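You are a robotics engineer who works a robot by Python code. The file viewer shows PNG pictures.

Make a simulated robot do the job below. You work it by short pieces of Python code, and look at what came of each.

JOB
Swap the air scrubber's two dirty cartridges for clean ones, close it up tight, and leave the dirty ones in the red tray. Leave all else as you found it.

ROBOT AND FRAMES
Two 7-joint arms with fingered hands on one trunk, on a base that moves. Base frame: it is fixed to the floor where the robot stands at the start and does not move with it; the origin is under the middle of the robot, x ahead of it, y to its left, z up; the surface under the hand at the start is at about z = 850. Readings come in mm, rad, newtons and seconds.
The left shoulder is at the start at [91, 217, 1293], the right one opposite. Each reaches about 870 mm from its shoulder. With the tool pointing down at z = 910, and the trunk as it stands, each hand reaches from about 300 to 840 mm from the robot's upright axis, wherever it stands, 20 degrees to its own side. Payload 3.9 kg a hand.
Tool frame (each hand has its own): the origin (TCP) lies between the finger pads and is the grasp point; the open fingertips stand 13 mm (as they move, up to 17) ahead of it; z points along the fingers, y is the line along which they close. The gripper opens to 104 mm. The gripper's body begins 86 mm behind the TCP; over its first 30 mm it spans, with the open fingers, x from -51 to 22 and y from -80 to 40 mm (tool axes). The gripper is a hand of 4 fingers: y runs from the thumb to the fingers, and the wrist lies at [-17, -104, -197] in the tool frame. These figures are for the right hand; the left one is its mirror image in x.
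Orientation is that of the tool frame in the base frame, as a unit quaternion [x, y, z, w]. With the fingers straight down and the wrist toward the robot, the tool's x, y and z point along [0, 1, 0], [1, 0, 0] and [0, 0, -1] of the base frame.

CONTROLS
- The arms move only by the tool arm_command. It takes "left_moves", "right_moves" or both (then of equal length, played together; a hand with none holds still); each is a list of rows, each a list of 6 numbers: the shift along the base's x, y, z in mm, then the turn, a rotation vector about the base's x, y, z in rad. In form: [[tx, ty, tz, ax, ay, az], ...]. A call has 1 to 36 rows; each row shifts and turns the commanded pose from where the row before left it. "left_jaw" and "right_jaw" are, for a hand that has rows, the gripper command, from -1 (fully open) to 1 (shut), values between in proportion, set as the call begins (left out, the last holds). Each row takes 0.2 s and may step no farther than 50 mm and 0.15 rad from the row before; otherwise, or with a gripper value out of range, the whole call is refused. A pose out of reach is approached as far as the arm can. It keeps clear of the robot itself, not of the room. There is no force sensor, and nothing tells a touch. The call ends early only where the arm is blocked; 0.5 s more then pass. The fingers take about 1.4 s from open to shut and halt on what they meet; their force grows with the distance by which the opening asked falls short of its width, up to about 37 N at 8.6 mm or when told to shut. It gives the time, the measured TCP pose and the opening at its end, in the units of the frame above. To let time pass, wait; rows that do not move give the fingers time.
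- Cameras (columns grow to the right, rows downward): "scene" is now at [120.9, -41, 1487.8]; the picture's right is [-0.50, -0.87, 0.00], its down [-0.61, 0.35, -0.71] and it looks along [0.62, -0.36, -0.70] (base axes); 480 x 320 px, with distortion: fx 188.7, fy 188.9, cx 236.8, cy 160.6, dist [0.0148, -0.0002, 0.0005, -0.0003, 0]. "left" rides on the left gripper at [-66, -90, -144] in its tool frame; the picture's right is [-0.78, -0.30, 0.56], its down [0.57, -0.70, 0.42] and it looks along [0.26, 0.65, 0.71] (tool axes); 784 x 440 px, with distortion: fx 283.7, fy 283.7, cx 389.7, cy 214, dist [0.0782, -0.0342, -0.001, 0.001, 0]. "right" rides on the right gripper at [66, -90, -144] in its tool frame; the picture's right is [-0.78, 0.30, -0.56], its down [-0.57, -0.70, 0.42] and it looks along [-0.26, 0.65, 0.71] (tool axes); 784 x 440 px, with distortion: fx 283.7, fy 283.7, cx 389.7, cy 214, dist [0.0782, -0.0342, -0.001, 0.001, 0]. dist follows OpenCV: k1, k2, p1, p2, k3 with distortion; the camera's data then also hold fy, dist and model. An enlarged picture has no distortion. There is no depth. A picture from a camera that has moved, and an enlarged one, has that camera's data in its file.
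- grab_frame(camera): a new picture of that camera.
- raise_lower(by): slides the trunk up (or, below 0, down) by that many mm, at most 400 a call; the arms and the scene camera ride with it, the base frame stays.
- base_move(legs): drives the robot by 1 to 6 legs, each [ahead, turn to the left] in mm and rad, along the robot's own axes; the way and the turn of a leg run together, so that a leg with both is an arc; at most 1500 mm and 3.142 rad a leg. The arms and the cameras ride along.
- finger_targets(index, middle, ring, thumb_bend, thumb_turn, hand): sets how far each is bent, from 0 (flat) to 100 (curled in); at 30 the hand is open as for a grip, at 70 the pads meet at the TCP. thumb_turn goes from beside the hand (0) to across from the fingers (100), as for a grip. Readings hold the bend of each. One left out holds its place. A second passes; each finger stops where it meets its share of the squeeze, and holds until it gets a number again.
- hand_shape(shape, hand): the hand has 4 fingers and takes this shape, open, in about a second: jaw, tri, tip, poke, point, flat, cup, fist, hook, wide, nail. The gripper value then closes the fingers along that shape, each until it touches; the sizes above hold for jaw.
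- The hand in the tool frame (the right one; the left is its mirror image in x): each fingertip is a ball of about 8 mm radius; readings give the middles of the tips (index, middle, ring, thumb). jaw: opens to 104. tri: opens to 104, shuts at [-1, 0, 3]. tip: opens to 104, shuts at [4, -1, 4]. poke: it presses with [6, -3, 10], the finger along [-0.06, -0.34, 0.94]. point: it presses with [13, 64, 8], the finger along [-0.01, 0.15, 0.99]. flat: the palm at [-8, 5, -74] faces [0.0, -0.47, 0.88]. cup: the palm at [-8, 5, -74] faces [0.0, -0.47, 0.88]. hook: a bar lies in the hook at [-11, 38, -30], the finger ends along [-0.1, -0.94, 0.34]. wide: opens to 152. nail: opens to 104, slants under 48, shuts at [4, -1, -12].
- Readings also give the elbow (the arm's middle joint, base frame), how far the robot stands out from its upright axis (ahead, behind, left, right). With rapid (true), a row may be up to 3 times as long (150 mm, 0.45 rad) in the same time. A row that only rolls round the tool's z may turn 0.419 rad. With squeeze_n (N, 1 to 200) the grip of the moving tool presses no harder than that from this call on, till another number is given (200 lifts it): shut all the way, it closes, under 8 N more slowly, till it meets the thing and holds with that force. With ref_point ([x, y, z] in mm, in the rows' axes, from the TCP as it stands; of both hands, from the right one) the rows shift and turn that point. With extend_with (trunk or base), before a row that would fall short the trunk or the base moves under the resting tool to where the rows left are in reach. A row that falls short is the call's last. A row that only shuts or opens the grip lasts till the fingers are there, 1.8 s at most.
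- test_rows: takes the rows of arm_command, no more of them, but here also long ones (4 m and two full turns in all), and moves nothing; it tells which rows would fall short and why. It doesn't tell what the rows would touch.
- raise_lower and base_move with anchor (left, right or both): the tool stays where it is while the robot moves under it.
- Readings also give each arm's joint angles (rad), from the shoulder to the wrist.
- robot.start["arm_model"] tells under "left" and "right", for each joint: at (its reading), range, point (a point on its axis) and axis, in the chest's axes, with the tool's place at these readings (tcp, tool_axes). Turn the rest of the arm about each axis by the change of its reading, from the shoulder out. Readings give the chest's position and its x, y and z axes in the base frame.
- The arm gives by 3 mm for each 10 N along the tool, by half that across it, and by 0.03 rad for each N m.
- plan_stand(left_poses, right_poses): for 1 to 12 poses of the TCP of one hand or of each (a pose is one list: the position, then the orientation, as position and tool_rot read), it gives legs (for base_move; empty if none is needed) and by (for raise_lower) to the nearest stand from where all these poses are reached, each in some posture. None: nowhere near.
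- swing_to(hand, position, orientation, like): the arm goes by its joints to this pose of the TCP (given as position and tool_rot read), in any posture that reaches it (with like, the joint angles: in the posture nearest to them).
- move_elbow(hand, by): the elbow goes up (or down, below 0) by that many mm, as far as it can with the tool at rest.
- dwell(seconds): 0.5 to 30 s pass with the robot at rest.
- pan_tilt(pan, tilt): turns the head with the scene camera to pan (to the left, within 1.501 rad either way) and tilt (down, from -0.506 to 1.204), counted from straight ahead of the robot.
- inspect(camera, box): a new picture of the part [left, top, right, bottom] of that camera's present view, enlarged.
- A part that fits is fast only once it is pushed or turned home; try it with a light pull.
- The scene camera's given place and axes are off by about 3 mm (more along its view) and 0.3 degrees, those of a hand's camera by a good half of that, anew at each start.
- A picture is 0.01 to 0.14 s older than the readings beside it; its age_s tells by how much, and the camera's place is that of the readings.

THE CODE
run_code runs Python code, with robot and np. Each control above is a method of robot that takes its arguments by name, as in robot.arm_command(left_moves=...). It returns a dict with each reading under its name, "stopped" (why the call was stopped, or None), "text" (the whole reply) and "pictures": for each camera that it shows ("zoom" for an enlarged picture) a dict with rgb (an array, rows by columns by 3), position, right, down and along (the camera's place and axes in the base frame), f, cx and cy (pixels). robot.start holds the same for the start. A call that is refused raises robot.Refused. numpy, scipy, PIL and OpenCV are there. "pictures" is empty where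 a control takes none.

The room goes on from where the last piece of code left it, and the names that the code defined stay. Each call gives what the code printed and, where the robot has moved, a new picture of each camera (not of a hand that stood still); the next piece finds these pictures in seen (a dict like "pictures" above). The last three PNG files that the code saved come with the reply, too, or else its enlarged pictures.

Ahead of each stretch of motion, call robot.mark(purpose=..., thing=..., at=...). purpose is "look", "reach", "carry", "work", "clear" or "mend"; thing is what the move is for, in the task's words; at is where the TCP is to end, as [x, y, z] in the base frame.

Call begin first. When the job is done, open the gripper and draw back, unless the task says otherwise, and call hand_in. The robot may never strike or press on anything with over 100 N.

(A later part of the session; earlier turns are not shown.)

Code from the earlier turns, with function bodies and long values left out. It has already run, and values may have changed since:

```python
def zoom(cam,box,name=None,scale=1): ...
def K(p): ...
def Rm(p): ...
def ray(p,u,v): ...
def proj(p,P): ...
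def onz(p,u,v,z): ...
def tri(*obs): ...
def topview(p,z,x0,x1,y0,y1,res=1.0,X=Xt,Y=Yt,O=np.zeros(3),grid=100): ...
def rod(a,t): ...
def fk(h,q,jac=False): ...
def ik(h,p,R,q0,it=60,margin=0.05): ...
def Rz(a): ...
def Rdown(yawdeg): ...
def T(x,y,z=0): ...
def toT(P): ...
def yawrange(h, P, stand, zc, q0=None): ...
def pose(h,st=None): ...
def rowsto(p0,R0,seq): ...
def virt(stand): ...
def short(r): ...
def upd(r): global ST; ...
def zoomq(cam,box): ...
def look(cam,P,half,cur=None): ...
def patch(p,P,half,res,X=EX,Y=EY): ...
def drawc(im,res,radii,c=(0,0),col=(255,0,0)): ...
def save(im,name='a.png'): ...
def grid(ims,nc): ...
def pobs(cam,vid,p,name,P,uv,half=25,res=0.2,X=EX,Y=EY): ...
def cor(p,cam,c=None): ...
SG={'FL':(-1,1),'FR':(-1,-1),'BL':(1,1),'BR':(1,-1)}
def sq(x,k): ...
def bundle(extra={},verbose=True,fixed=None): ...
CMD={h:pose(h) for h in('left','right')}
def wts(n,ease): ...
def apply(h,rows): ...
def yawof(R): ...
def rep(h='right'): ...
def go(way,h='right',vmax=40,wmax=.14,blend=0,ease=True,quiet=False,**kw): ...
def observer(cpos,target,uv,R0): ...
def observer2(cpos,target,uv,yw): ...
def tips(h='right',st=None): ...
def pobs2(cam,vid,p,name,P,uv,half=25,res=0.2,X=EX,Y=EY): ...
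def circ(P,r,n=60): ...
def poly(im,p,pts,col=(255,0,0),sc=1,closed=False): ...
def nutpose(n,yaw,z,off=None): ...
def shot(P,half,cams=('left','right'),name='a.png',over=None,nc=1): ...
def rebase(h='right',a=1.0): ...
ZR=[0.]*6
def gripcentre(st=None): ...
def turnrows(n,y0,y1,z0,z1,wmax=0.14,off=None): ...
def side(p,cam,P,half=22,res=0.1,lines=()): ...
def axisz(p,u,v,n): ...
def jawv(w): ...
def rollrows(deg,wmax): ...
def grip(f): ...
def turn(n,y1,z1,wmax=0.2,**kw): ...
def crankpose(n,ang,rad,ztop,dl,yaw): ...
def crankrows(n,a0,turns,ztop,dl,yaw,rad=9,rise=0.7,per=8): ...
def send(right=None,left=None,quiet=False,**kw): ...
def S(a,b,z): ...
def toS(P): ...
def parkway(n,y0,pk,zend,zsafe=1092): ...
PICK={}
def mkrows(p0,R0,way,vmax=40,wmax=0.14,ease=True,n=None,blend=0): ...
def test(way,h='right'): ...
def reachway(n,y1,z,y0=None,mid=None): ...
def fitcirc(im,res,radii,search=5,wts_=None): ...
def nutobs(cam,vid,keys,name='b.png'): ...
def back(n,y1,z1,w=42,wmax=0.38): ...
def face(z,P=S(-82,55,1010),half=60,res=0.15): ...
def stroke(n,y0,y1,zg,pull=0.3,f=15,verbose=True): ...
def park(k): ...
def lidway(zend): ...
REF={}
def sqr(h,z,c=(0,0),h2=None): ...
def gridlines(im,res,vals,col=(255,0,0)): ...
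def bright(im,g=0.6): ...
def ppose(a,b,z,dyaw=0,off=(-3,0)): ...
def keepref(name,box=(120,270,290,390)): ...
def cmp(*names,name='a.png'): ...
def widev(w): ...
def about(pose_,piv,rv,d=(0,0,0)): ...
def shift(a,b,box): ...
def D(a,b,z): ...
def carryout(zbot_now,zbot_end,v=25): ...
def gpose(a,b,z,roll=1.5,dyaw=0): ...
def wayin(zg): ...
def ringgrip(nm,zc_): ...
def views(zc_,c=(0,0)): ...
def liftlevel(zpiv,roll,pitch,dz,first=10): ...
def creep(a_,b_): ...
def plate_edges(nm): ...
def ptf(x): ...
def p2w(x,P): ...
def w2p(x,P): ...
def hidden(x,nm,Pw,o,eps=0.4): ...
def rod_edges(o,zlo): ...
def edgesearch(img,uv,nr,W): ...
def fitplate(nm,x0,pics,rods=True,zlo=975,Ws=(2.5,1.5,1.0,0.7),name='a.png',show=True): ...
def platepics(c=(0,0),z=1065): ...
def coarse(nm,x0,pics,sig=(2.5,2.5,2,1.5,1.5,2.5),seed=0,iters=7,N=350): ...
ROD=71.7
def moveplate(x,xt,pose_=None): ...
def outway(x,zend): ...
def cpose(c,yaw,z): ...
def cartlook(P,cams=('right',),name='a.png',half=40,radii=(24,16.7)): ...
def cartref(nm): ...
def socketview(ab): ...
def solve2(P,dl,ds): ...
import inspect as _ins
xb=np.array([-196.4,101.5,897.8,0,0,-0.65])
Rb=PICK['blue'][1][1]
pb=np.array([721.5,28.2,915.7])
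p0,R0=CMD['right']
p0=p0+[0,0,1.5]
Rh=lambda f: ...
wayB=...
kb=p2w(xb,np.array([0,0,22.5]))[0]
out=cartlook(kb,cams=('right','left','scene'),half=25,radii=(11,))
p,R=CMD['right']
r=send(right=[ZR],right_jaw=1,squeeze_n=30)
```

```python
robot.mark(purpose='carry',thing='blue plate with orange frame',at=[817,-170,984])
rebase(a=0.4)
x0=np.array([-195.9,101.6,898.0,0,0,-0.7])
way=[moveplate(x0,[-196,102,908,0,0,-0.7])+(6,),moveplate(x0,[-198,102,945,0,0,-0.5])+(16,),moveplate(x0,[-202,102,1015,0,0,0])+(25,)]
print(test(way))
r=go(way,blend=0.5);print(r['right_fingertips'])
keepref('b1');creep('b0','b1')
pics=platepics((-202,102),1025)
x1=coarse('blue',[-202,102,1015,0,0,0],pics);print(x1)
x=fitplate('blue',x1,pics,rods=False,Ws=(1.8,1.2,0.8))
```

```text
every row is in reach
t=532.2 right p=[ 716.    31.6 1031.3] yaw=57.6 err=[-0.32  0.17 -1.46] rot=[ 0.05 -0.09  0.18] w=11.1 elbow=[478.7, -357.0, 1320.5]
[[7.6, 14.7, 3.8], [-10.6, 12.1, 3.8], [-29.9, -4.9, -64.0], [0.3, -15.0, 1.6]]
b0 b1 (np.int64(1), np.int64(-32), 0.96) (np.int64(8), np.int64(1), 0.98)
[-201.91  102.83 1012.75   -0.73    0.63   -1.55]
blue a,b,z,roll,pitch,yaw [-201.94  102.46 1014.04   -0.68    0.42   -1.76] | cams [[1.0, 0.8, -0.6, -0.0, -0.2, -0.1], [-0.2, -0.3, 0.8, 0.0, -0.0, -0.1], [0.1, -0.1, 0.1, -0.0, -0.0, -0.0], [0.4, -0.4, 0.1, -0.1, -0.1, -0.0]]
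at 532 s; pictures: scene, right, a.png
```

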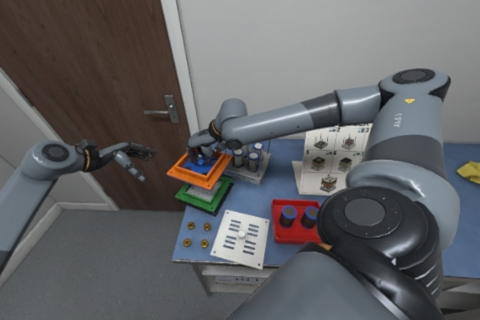

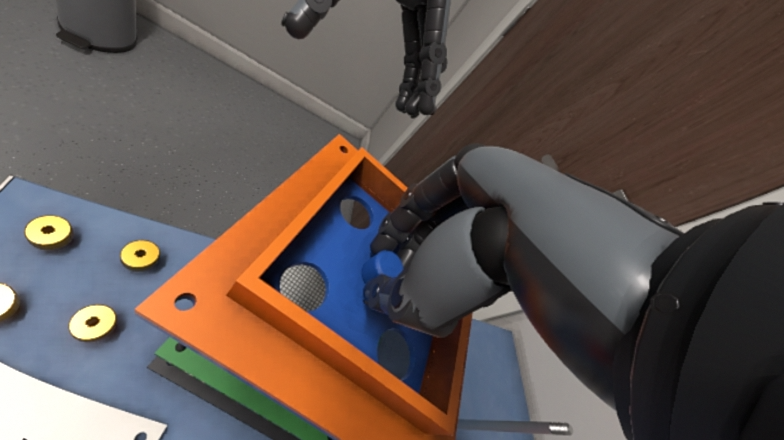

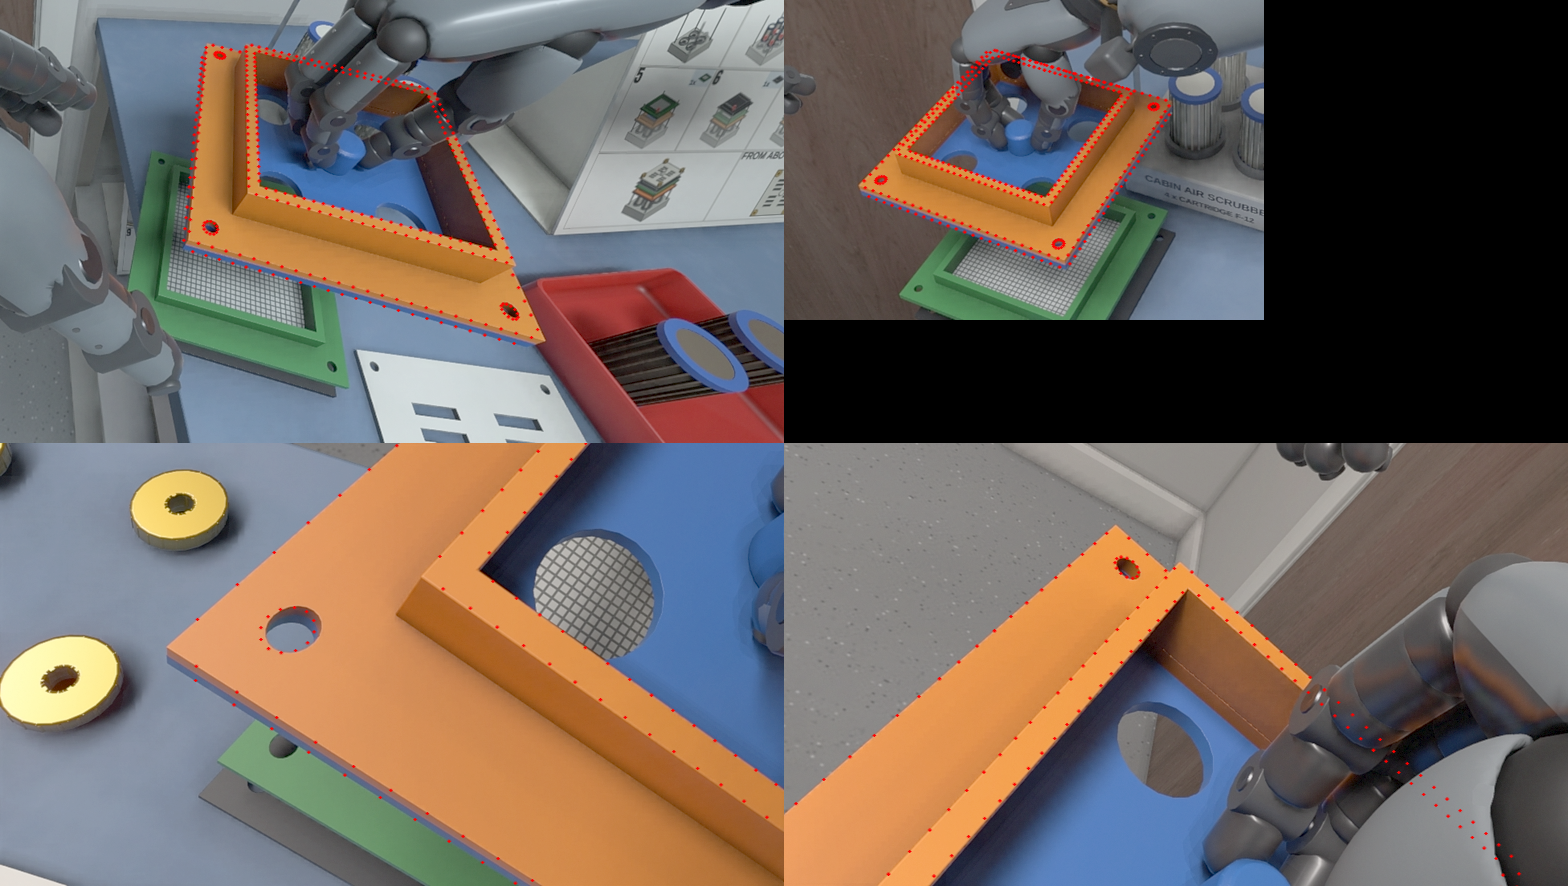

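```python
way=[moveplate(x,[-185,85,1073,0,0,0])+(25,),moveplate(x,[0,0,1073,0,0,0])+(25,),moveplate(x,[0,0,1063,0,0,0])+(7,)]
print(test(way))
r=go(way,blend=0.4);print(r['right_fingertips'])
keepref('b2');creep('b1','b2')
pics=platepics((0,0),1070)
x1=coarse('blue',[0,0,1063,0,0,0],pics);print(x1)
x=fitplate('blue',x1,pics,rods=True,zlo=975,Ws=(1.8,1.2,0.8))
```

```text
every row is in reach
t=536.1 right p=[ 818.2 -170.8 1080.1] yaw=59.6 err=[ 1.38  0.69 -1.61] rot=[0.29 0.08 0.4 ] w=11.1 elbow=[442.6, -375.9, 1350.7]
[[7.6, 14.7, 3.8], [-10.6, 12.1, 3.8], [-29.9, -4.9, -64.0], [0.3, -15.0, 1.6]]
b1 b2 (np.int64(-3), np.int64(-17), 0.98) (np.int64(19), np.int64(-12), 0.98)
[  -0.46    1.91 1061.42   -0.13    0.56   -1.29]
blue a,b,z,roll,pitch,yaw [   0.08    1.41 1062.92   -0.19    0.19   -1.39] | cams [[0.2, -0.0, -0.5, -0.2, -0.1, -0.1], [0.1, -0.5, 0.6, -0.1, -0.0, 0.1], [0.1, 0.1, 0.4, 0.0, -0.0, -0.0], [0.2, -0.0, 0.3, 0.0, -0.1, 0.0]]
at 536 s; pictures: scene, right, a.png
```

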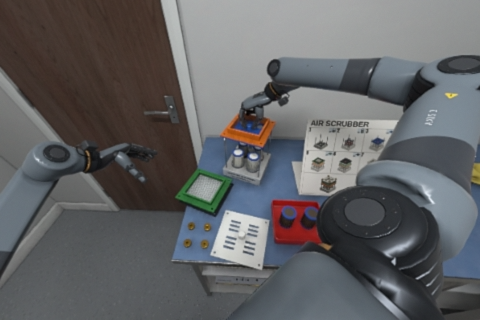

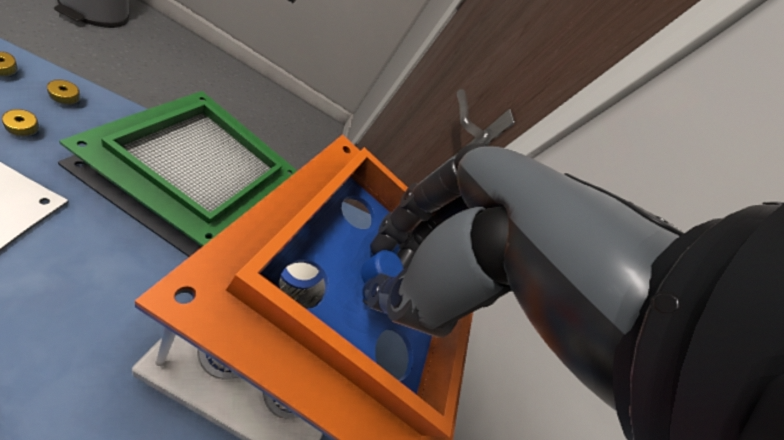

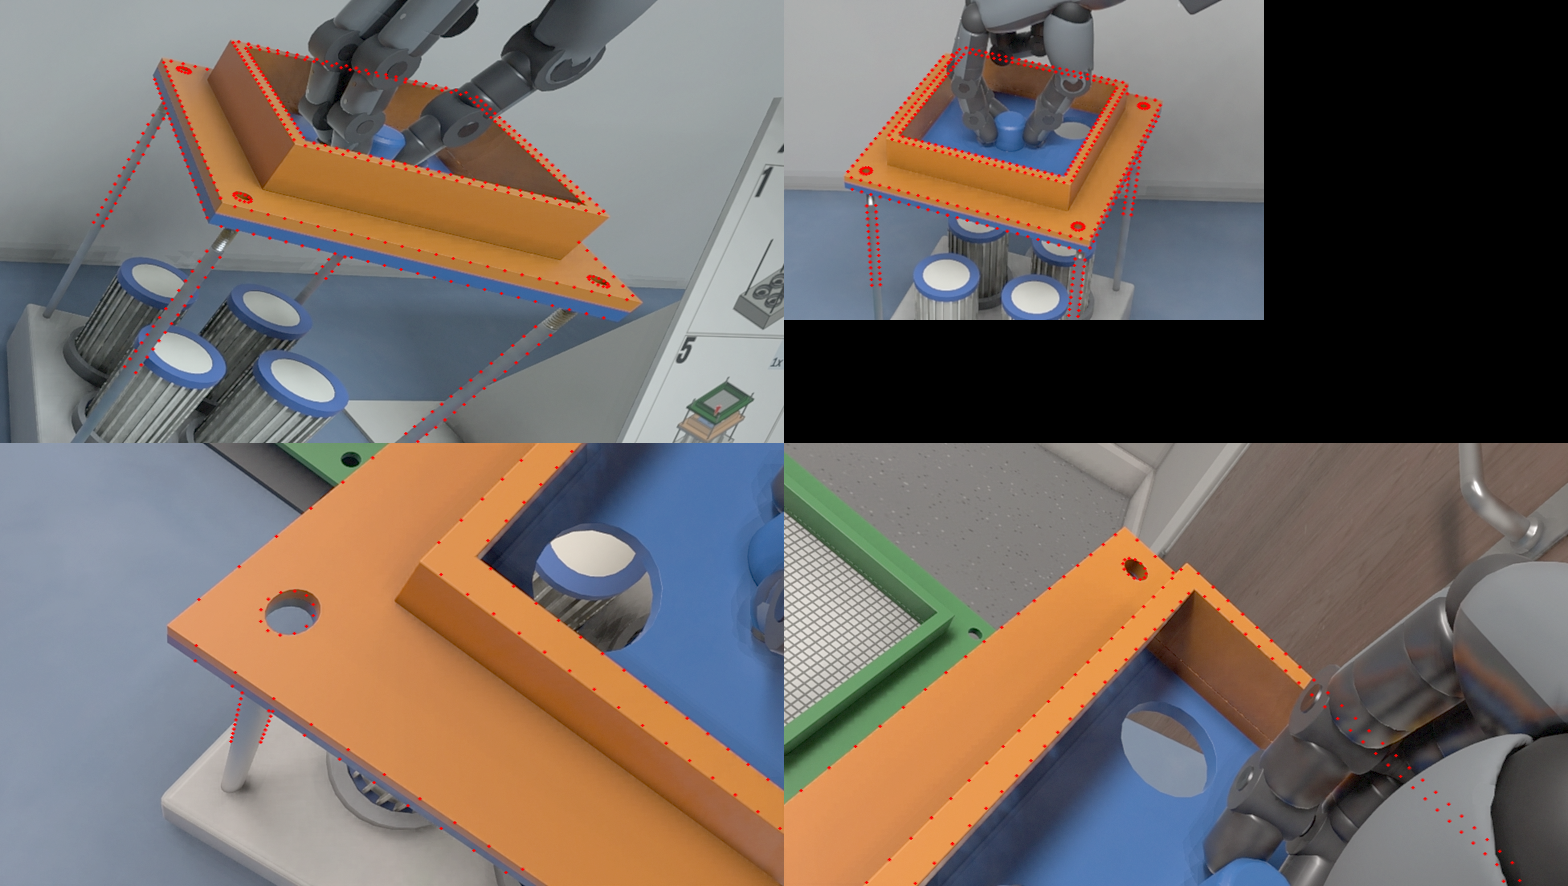

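```python
xt=[0,0,1060.0,0,0,0.55]
w=moveplate(x,xt)
r=send(right=rowsto(*CMD['right'],[w])+[ZR])
keepref('b3');creep('b2','b3')
pics=platepics((0,0),1070)
x1=coarse('blue',xt,pics,sig=(1.2,1.2,1,0.7,0.7,1));print(x1)
x=fitplate('blue',x1,pics,rods=True,zlo=975,Ws=(1.8,1.2,0.8))
def holes(x):
    return {k:(toS(p2w(x,np.array([SG[k][0]*ROD,SG[k][1]*ROD,0]))[0])-[SG[k][0]*ROD,SG[k][1]*ROD,0]).round(2).tolist() for k in SG}
print(holes(x))
```

```text
t=536.7 right p=[ 816.9 -171.3 1077.4] yaw=61.3 err=[ 0.99  1.31 -1.39] rot=[ 0.02 -0.    0.12] w=11.1 elbow=[446.7, -376.1, 1350.3]
b2 b3 (np.int64(2), np.int64(1), 1.0) (np.int64(0), np.int64(0), 1.0)
[  -0.41    0.31 1059.19   -0.24    0.19    0.34]
blue a,b,z,roll,pitch,yaw [  -0.24    0.28 1059.69   -0.03   -0.03    0.31] | cams [[-0.4, 0.1, -0.3, -0.2, -0.0, -0.2], [0.1, -0.5, 0.4, -0.0, -0.0, 0.0], [-0.0, 0.2, 0.1, 0.0, 0.0, 0.0], [0.2, -0.1, 0.2, -0.0, -0.1, 0.0]]
{'FL': [-0.64, -0.11, 1059.62], 'FR': [0.15, -0.11, 1059.69], 'BL': [-0.64, 0.68, 1059.69], 'BR': [0.15, 0.68, 1059.76]}
at 537 s; pictures: scene, right, a.png
```

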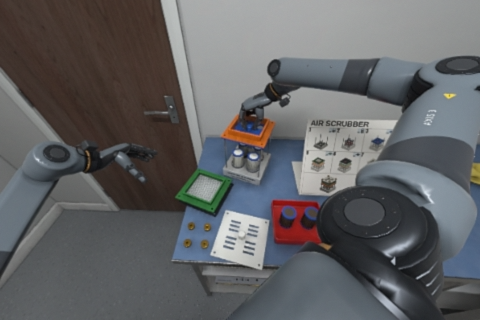

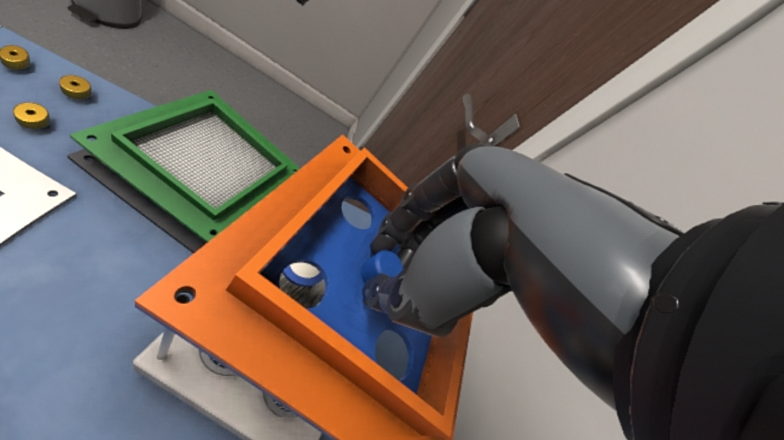

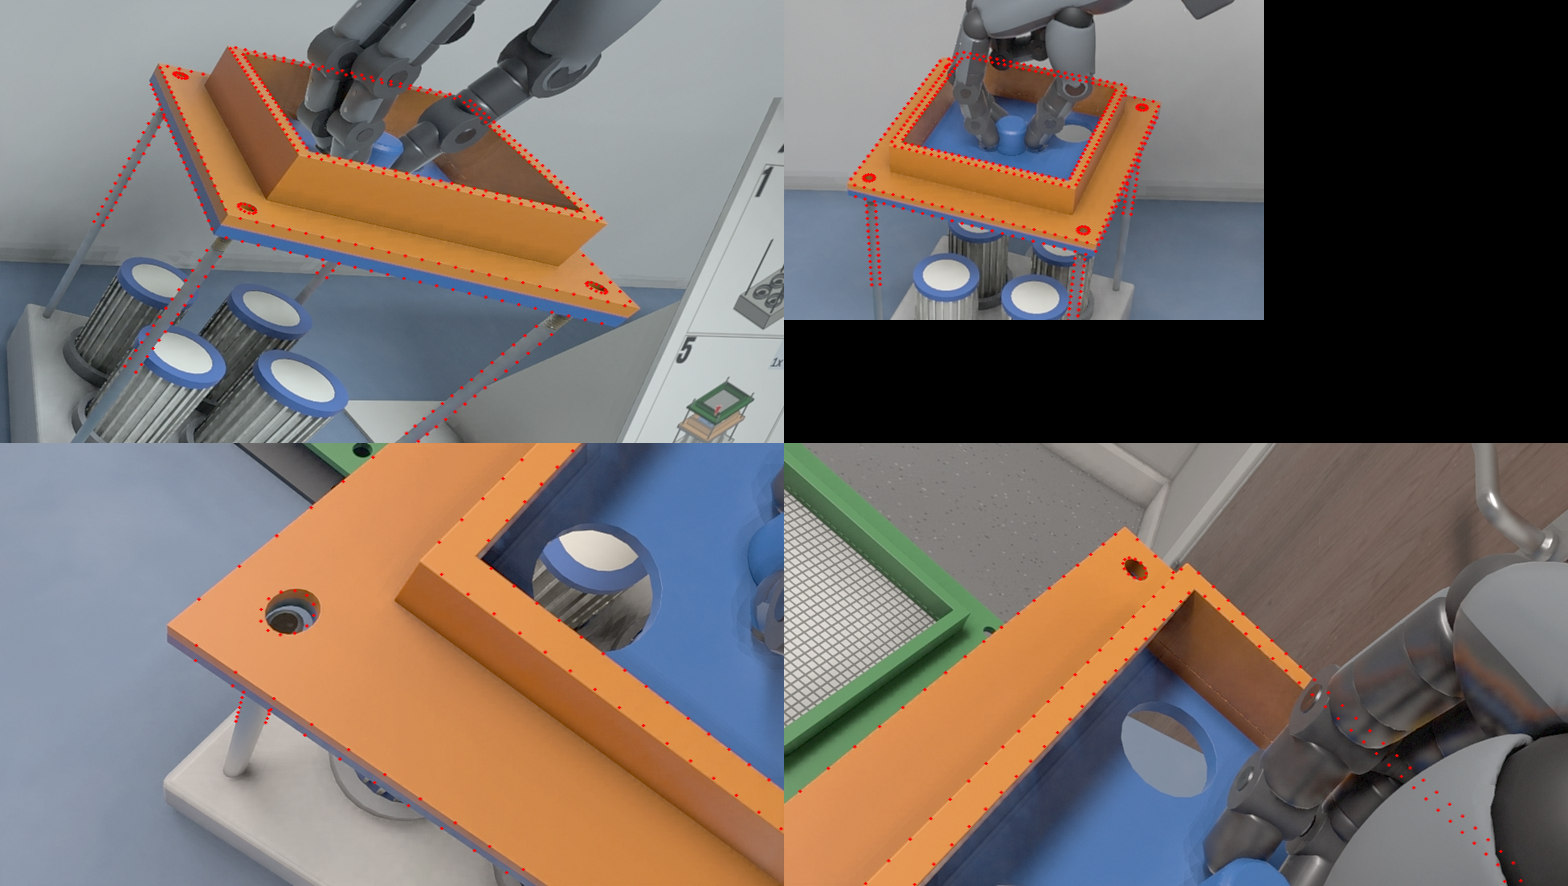

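```python
w1=moveplate(x,[0,0,1058.5,0,0,0.05]);w2=(w1[0]+[0,0,-14],w1[1],3)
r=go([w1+(1.5,),w2],ease=False,wmax=0.01)
keepref('b4');creep('b3','b4');print(r['right_fingertips'])
pics=platepics((0,0),1055)
x1=coarse('blue',[0,0,1044.5,0,0,0],pics,sig=(1.2,1.2,2,1.5,1.5,1));print(x1)
x=fitplate('blue',x1,pics,rods=True,zlo=975,Ws=(1.8,1.2,0.8));print(holes(x))
```

```text
t=538.1 right p=[ 816.3 -172.3 1066.9] yaw=61.0 err=[0.37 0.7  3.31] rot=[-0.08 -0.22  0.16] w=11.2 elbow=[449.3, -374.3, 1346.7]
b3 b4 (np.int64(2), np.int64(-2), 1.0) (np.int64(0), np.int64(-1), 0.99)
[[7.6, 14.7, 3.8], [-10.6, 12.1, 3.8], [-29.9, -4.9, -64.0], [0.3, -15.0, 1.6]]
[   0.56    0.32 1047.42    0.16    0.02    0.11]
blue a,b,z,roll,pitch,yaw [   0.18   -0.44 1049.03    0.06   -0.24    0.11] | cams [[-0.2, -0.5, -0.6, -0.2, -0.1, -0.1], [0.0, -0.4, 0.8, -0.0, -0.0, 0.1], [-0.5, -0.1, 0.1, -0.0, 0.1, -0.0], [-0.5, -0.3, 0.2, 0.0, 0.0, 0.0]]
{'FL': [0.04, -0.58, 1048.79], 'FR': [0.32, -0.58, 1048.65], 'BL': [0.04, -0.3, 1049.4], 'BR': [0.31, -0.3, 1049.26]}
at 538 s; pictures: scene, right, a.png
```

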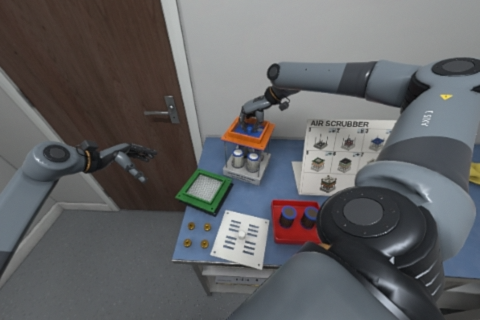

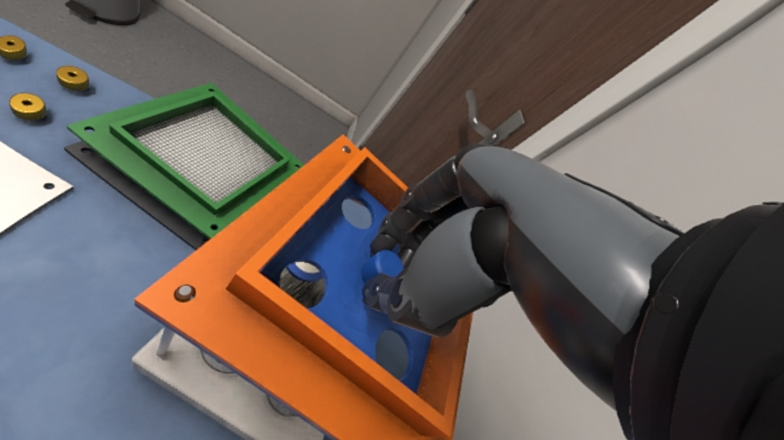

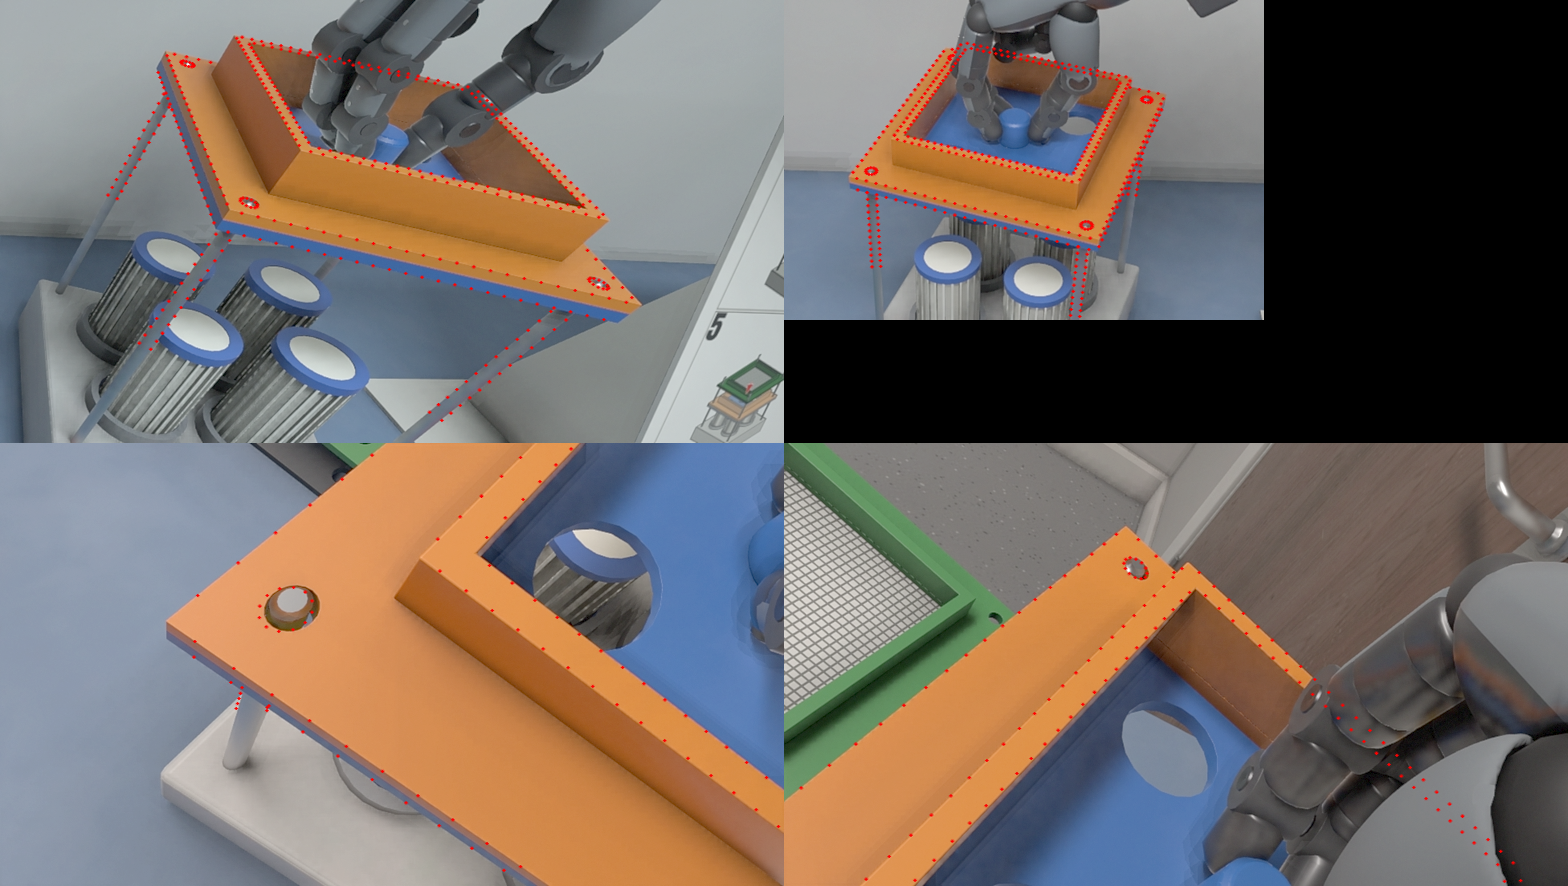

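```python
r=robot.grab_frame(camera='right');print([k for k in r]);print(r['text'][:600])
print(r['pictures']['right']['position'],REF['b4']['full']['position'],REF['b3']['full']['position'],REF['b3']['pose'][0])
```

```text
['stopped', 'text', 'taken', 'pictures']
taken
[ 712.6 -227.7 1204.1] [ 712.6 -227.7 1204.1] [ 712.8 -226.  1215. ] [ 816.9 -171.3 1077.4]
at 538 s; pictures: none, as the robot has not moved
```

```python
p,R=CMD['right']
rows=mkrows(p,R,[(p+[0,0,-36],R)],6,0.1,True)+[ZR]
r=send(right=rows)
keepref('b5');creep('b4','b5');print(r['right_fingertips'])
pics=platepics((0,0),1020)
x=fitplate('blue',[0,0,1008.5,0,0,0],pics,rods=True,zlo=975,Ws=(2.5,1.8,1.2,0.8));print(holes(x))
```

```text
t=540.1 right p=[ 816.2 -171.8 1026.3] yaw=61.1 err=[ 0.27  1.2  -1.29] rot=[-0.1   0.14  0.28] w=11.5 elbow=[455.8, -375.7, 1332.5]
b4 b5 (np.int64(-8), np.int64(-7), 0.96) (np.int64(3), np.int64(-3), 0.99)
[[7.8, 15.0, 2.6], [-10.6, 12.1, 3.8], [-29.9, -4.9, -64.0], [0.3, -15.0, 1.6]]
blue a,b,z,roll,pitch,yaw [  -1.09   -0.55 1009.5     0.12    0.61    0.05] | cams [[-0.4, -0.4, -0.1, -0.2, 0.0, -0.2], [-0.0, -0.4, 0.6, -0.1, -0.1, 0.0], [0.3, -0.1, 0.5, -0.0, -0.1, 0.0], [0.5, -0.0, 0.4, -0.0, -0.1, 0.1]]
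{'FL': [-1.14, -0.61, 1010.41], 'FR': [-1.03, -0.61, 1010.11], 'BL': [-1.15, -0.49, 1008.89], 'BR': [-1.04, -0.49, 1008.59]}
at 540 s; pictures: scene, right, a.png
```

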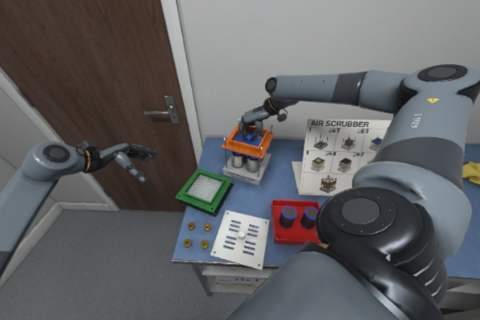

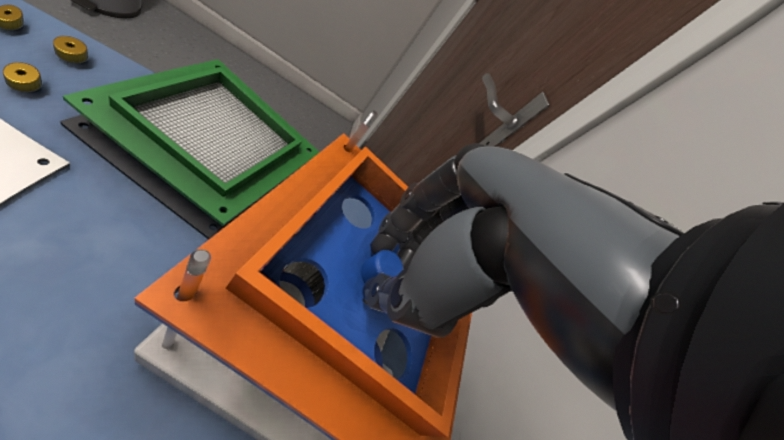

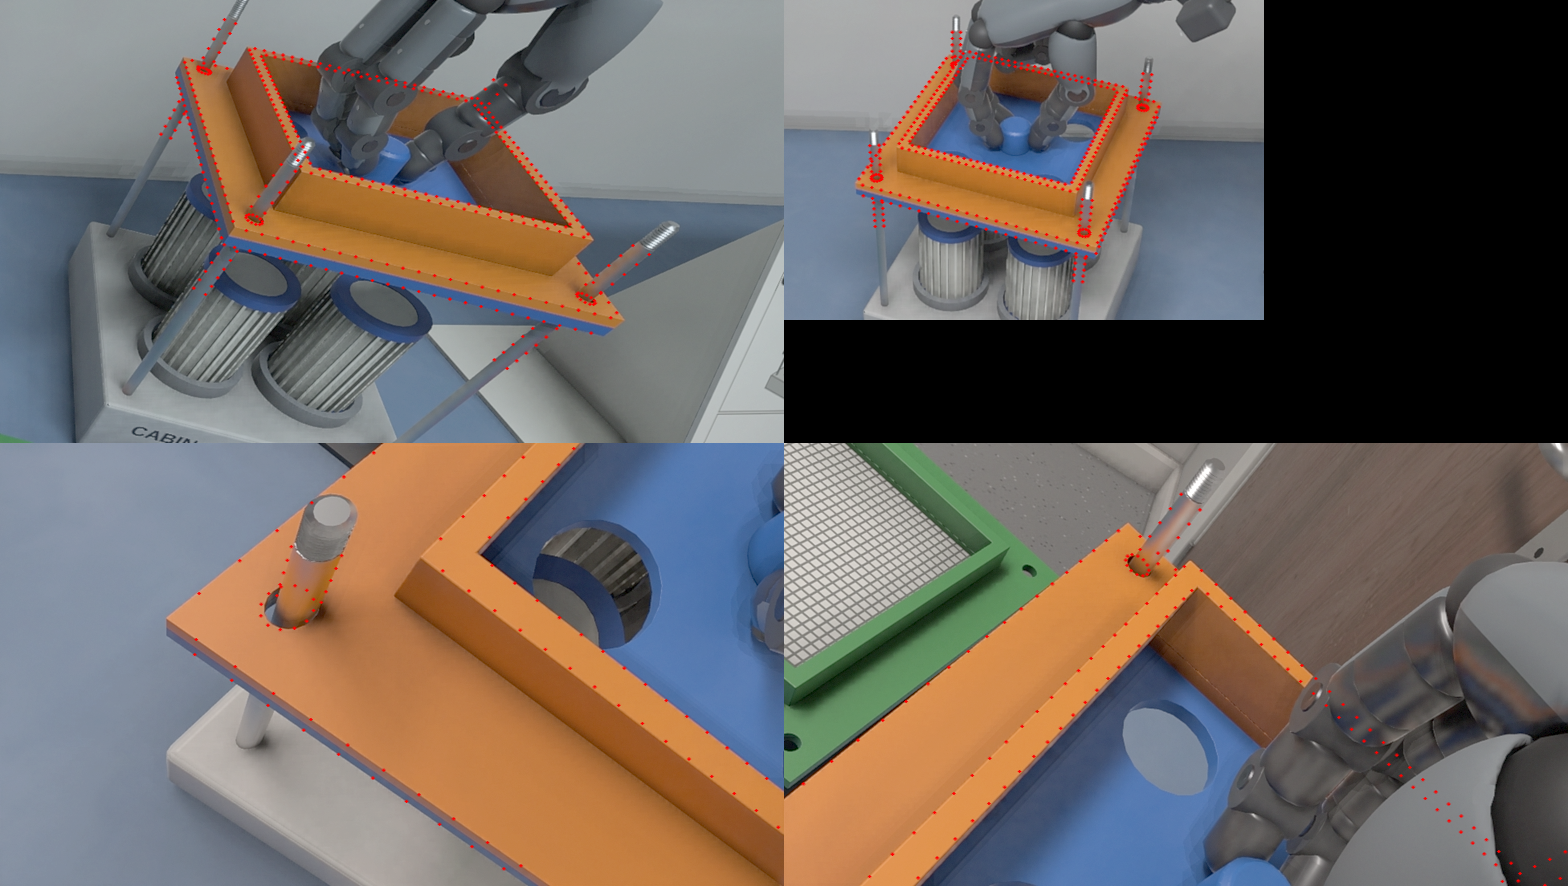

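```python
p,R=CMD['right']
way=[(p+D(0.9,0.3,-8),R,6),(p+D(0.9,0.3,-38),R,6),(p+D(0.9,0.3,-44.5),R,3)]
r=send(right=mkrows(p,R,way,6,0.1,True)+[ZR])
keepref('b6');creep('b5','b6');print(r['right_fingertips'])
pics=platepics((0,0),985)
x=fitplate('blue',[0,0,965.5,0,0,0],pics,rods=True,zlo=995,Ws=(2.5,1.8,1.2,0.8));print(holes(x))
```

```text
t=542.5 right p=[ 816.5 -172.9  984.2] yaw=61.1 err=[-0.33  0.39  1.11] rot=[-0.08 -0.23  0.27] w=11.6 elbow=[469.9, -365.1, 1323.2]
b5 b6 (np.int64(7), np.int64(6), 0.99) (np.int64(-2), np.int64(-2), 0.99)
[[7.8, 15.0, 2.6], [-10.6, 12.1, 3.8], [-29.9, -4.9, -64.0], [0.3, -15.0, 1.6]]
blue a,b,z,roll,pitch,yaw [ -0.18  -0.33 966.65  -0.02  -0.15   0.05] | cams [[-0.4, -0.3, 0.2, -0.1, 0.0, -0.1], [-0.1, -0.3, 0.2, -0.0, -0.1, -0.0], [-1.0, -0.4, -0.6, -0.0, 0.1, -0.0], [-0.6, -0.4, 0.1, -0.0, 0.0, -0.0]]
{'FL': [-0.24, -0.39, 966.44], 'FR': [-0.11, -0.39, 966.49], 'BL': [-0.24, -0.26, 966.82], 'BR': [-0.11, -0.26, 966.87]}
at 543 s; pictures: scene, right, a.png
```

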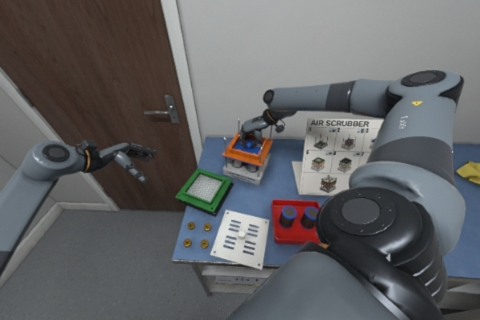

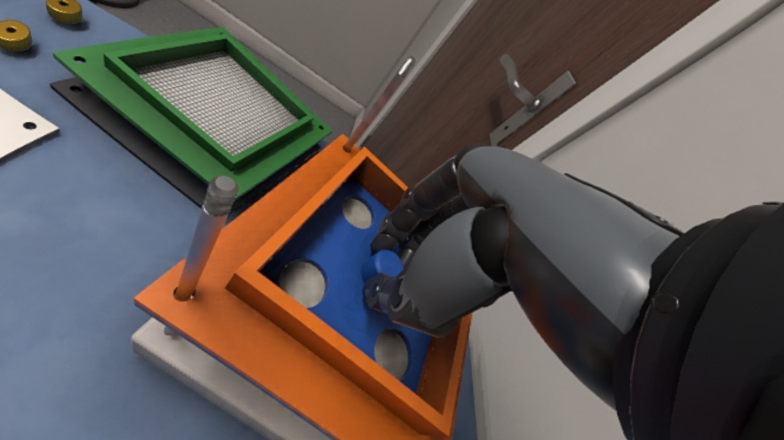

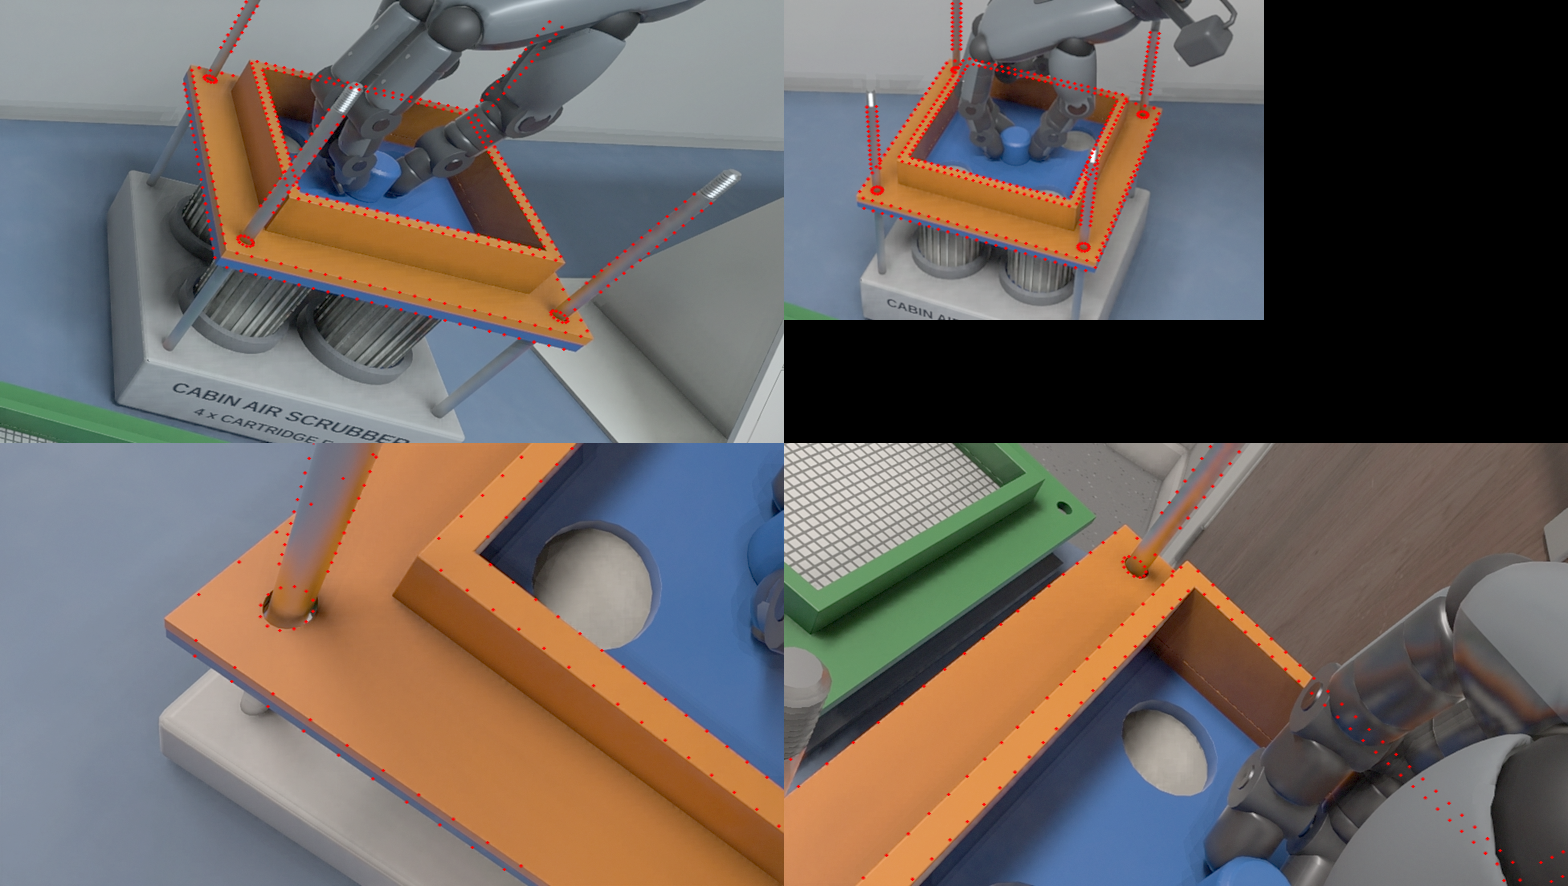

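```python
ps=[look('left',S(-196,102,890),105),look('scene',S(-196,102,890),105)]
pr=look('right',S(-196,102,890),100);ps.append(pr)
x1=coarse('green',[-196,102,878.5,0,0,0],ps,sig=(2.5,2.5,1,0.5,0.5,2));print(x1)
xgr=fitplate('green',x1,ps,rods=False,Ws=(1.8,1.2,0.8))
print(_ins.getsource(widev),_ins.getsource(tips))
for k in REF: print(k,REF[k]['pose'][0],round(yawof(REF[k]['pose'][1]),1),REF[k]['tips'])
```

```text
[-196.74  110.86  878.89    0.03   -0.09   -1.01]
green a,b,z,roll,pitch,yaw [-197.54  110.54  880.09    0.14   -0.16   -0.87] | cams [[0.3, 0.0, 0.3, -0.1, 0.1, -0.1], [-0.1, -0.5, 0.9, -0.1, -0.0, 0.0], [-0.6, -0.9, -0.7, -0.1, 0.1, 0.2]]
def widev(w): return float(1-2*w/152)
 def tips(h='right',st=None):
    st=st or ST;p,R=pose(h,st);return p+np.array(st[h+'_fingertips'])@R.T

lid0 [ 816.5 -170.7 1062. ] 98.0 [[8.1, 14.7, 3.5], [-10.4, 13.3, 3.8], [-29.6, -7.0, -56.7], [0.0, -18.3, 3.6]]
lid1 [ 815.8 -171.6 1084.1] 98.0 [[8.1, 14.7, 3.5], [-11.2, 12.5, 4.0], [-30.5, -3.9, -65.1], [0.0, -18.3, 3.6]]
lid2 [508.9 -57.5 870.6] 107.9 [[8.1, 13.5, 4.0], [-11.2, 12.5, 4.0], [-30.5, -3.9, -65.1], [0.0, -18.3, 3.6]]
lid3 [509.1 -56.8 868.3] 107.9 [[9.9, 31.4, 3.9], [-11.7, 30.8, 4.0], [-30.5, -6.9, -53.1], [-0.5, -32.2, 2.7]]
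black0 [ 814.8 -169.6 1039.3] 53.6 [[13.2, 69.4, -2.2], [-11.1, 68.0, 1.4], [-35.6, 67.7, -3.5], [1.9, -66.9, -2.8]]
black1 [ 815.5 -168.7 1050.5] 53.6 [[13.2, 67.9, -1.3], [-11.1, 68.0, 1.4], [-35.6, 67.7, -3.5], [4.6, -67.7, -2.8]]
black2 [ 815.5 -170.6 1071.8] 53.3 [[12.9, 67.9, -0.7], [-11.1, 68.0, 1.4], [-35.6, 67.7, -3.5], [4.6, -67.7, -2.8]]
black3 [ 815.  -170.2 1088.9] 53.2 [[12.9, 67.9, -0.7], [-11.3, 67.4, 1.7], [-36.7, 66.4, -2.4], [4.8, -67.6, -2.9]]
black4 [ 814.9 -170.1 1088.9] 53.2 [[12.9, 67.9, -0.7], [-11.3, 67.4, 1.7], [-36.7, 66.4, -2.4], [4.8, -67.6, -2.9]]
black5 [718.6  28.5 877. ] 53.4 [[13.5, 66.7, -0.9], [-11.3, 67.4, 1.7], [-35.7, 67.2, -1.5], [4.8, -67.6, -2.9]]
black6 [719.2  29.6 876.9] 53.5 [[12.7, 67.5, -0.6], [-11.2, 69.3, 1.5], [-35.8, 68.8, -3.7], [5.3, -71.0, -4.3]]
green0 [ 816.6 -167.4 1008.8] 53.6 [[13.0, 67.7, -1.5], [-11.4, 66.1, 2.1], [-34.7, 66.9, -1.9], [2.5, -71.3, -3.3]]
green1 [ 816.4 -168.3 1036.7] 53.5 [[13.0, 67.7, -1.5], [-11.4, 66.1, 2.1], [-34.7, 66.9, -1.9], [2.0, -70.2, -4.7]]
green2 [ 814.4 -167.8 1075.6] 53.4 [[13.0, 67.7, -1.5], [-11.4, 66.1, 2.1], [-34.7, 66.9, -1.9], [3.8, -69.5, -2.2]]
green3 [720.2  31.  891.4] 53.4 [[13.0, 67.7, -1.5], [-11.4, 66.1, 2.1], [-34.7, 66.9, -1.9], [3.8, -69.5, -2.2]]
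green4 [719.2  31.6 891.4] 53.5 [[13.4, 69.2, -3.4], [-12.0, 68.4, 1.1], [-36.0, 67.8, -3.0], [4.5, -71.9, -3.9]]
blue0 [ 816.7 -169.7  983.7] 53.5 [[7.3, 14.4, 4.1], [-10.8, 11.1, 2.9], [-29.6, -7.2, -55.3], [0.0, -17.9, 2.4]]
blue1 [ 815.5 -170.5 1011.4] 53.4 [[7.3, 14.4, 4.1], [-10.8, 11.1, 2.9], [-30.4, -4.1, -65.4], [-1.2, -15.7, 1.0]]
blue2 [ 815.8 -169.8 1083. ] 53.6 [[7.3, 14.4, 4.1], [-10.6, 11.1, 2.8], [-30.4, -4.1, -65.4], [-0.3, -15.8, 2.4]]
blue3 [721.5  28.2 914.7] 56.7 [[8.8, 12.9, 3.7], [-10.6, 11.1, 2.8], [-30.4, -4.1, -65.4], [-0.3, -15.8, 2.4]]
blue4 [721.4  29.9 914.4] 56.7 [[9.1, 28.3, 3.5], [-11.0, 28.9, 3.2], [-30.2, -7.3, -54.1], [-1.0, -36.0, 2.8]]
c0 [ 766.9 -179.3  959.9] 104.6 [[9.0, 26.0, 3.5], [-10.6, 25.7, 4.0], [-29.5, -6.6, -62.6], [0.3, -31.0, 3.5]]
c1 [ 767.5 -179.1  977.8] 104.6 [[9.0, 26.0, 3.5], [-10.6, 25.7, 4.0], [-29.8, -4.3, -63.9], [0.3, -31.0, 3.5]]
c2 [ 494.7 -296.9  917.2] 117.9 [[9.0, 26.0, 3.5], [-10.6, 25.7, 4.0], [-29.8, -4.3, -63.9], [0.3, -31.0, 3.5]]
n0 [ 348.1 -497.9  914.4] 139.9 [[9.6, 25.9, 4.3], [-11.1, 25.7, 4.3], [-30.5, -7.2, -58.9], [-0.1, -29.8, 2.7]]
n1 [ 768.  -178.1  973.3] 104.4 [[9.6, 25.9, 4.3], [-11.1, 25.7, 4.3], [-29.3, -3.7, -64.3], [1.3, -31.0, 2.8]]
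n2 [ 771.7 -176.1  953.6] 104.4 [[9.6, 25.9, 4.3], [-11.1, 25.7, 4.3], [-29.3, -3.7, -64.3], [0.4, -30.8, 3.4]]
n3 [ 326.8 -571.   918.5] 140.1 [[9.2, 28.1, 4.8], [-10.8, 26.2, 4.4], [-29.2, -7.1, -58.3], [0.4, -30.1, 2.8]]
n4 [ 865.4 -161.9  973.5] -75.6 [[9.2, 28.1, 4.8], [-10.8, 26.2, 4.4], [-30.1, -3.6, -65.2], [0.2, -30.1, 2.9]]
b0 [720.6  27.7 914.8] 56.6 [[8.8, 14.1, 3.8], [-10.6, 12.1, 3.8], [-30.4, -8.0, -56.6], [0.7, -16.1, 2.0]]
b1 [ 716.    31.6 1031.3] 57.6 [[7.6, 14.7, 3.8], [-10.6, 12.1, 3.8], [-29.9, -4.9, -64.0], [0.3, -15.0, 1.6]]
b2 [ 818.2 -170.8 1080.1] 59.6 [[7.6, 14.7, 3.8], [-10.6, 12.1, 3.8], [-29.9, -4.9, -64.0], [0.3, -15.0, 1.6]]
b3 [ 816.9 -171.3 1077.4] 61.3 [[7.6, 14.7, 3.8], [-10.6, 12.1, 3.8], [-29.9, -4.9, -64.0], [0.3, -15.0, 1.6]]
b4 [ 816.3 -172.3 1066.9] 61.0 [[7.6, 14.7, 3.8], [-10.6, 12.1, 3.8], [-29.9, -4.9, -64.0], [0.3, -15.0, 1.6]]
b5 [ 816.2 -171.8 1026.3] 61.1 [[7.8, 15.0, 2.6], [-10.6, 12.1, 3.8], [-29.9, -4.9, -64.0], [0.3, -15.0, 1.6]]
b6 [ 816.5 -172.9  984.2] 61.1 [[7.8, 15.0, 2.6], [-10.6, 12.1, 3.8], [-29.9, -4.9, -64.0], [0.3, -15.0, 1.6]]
at 543 s; pictures: a.png
```

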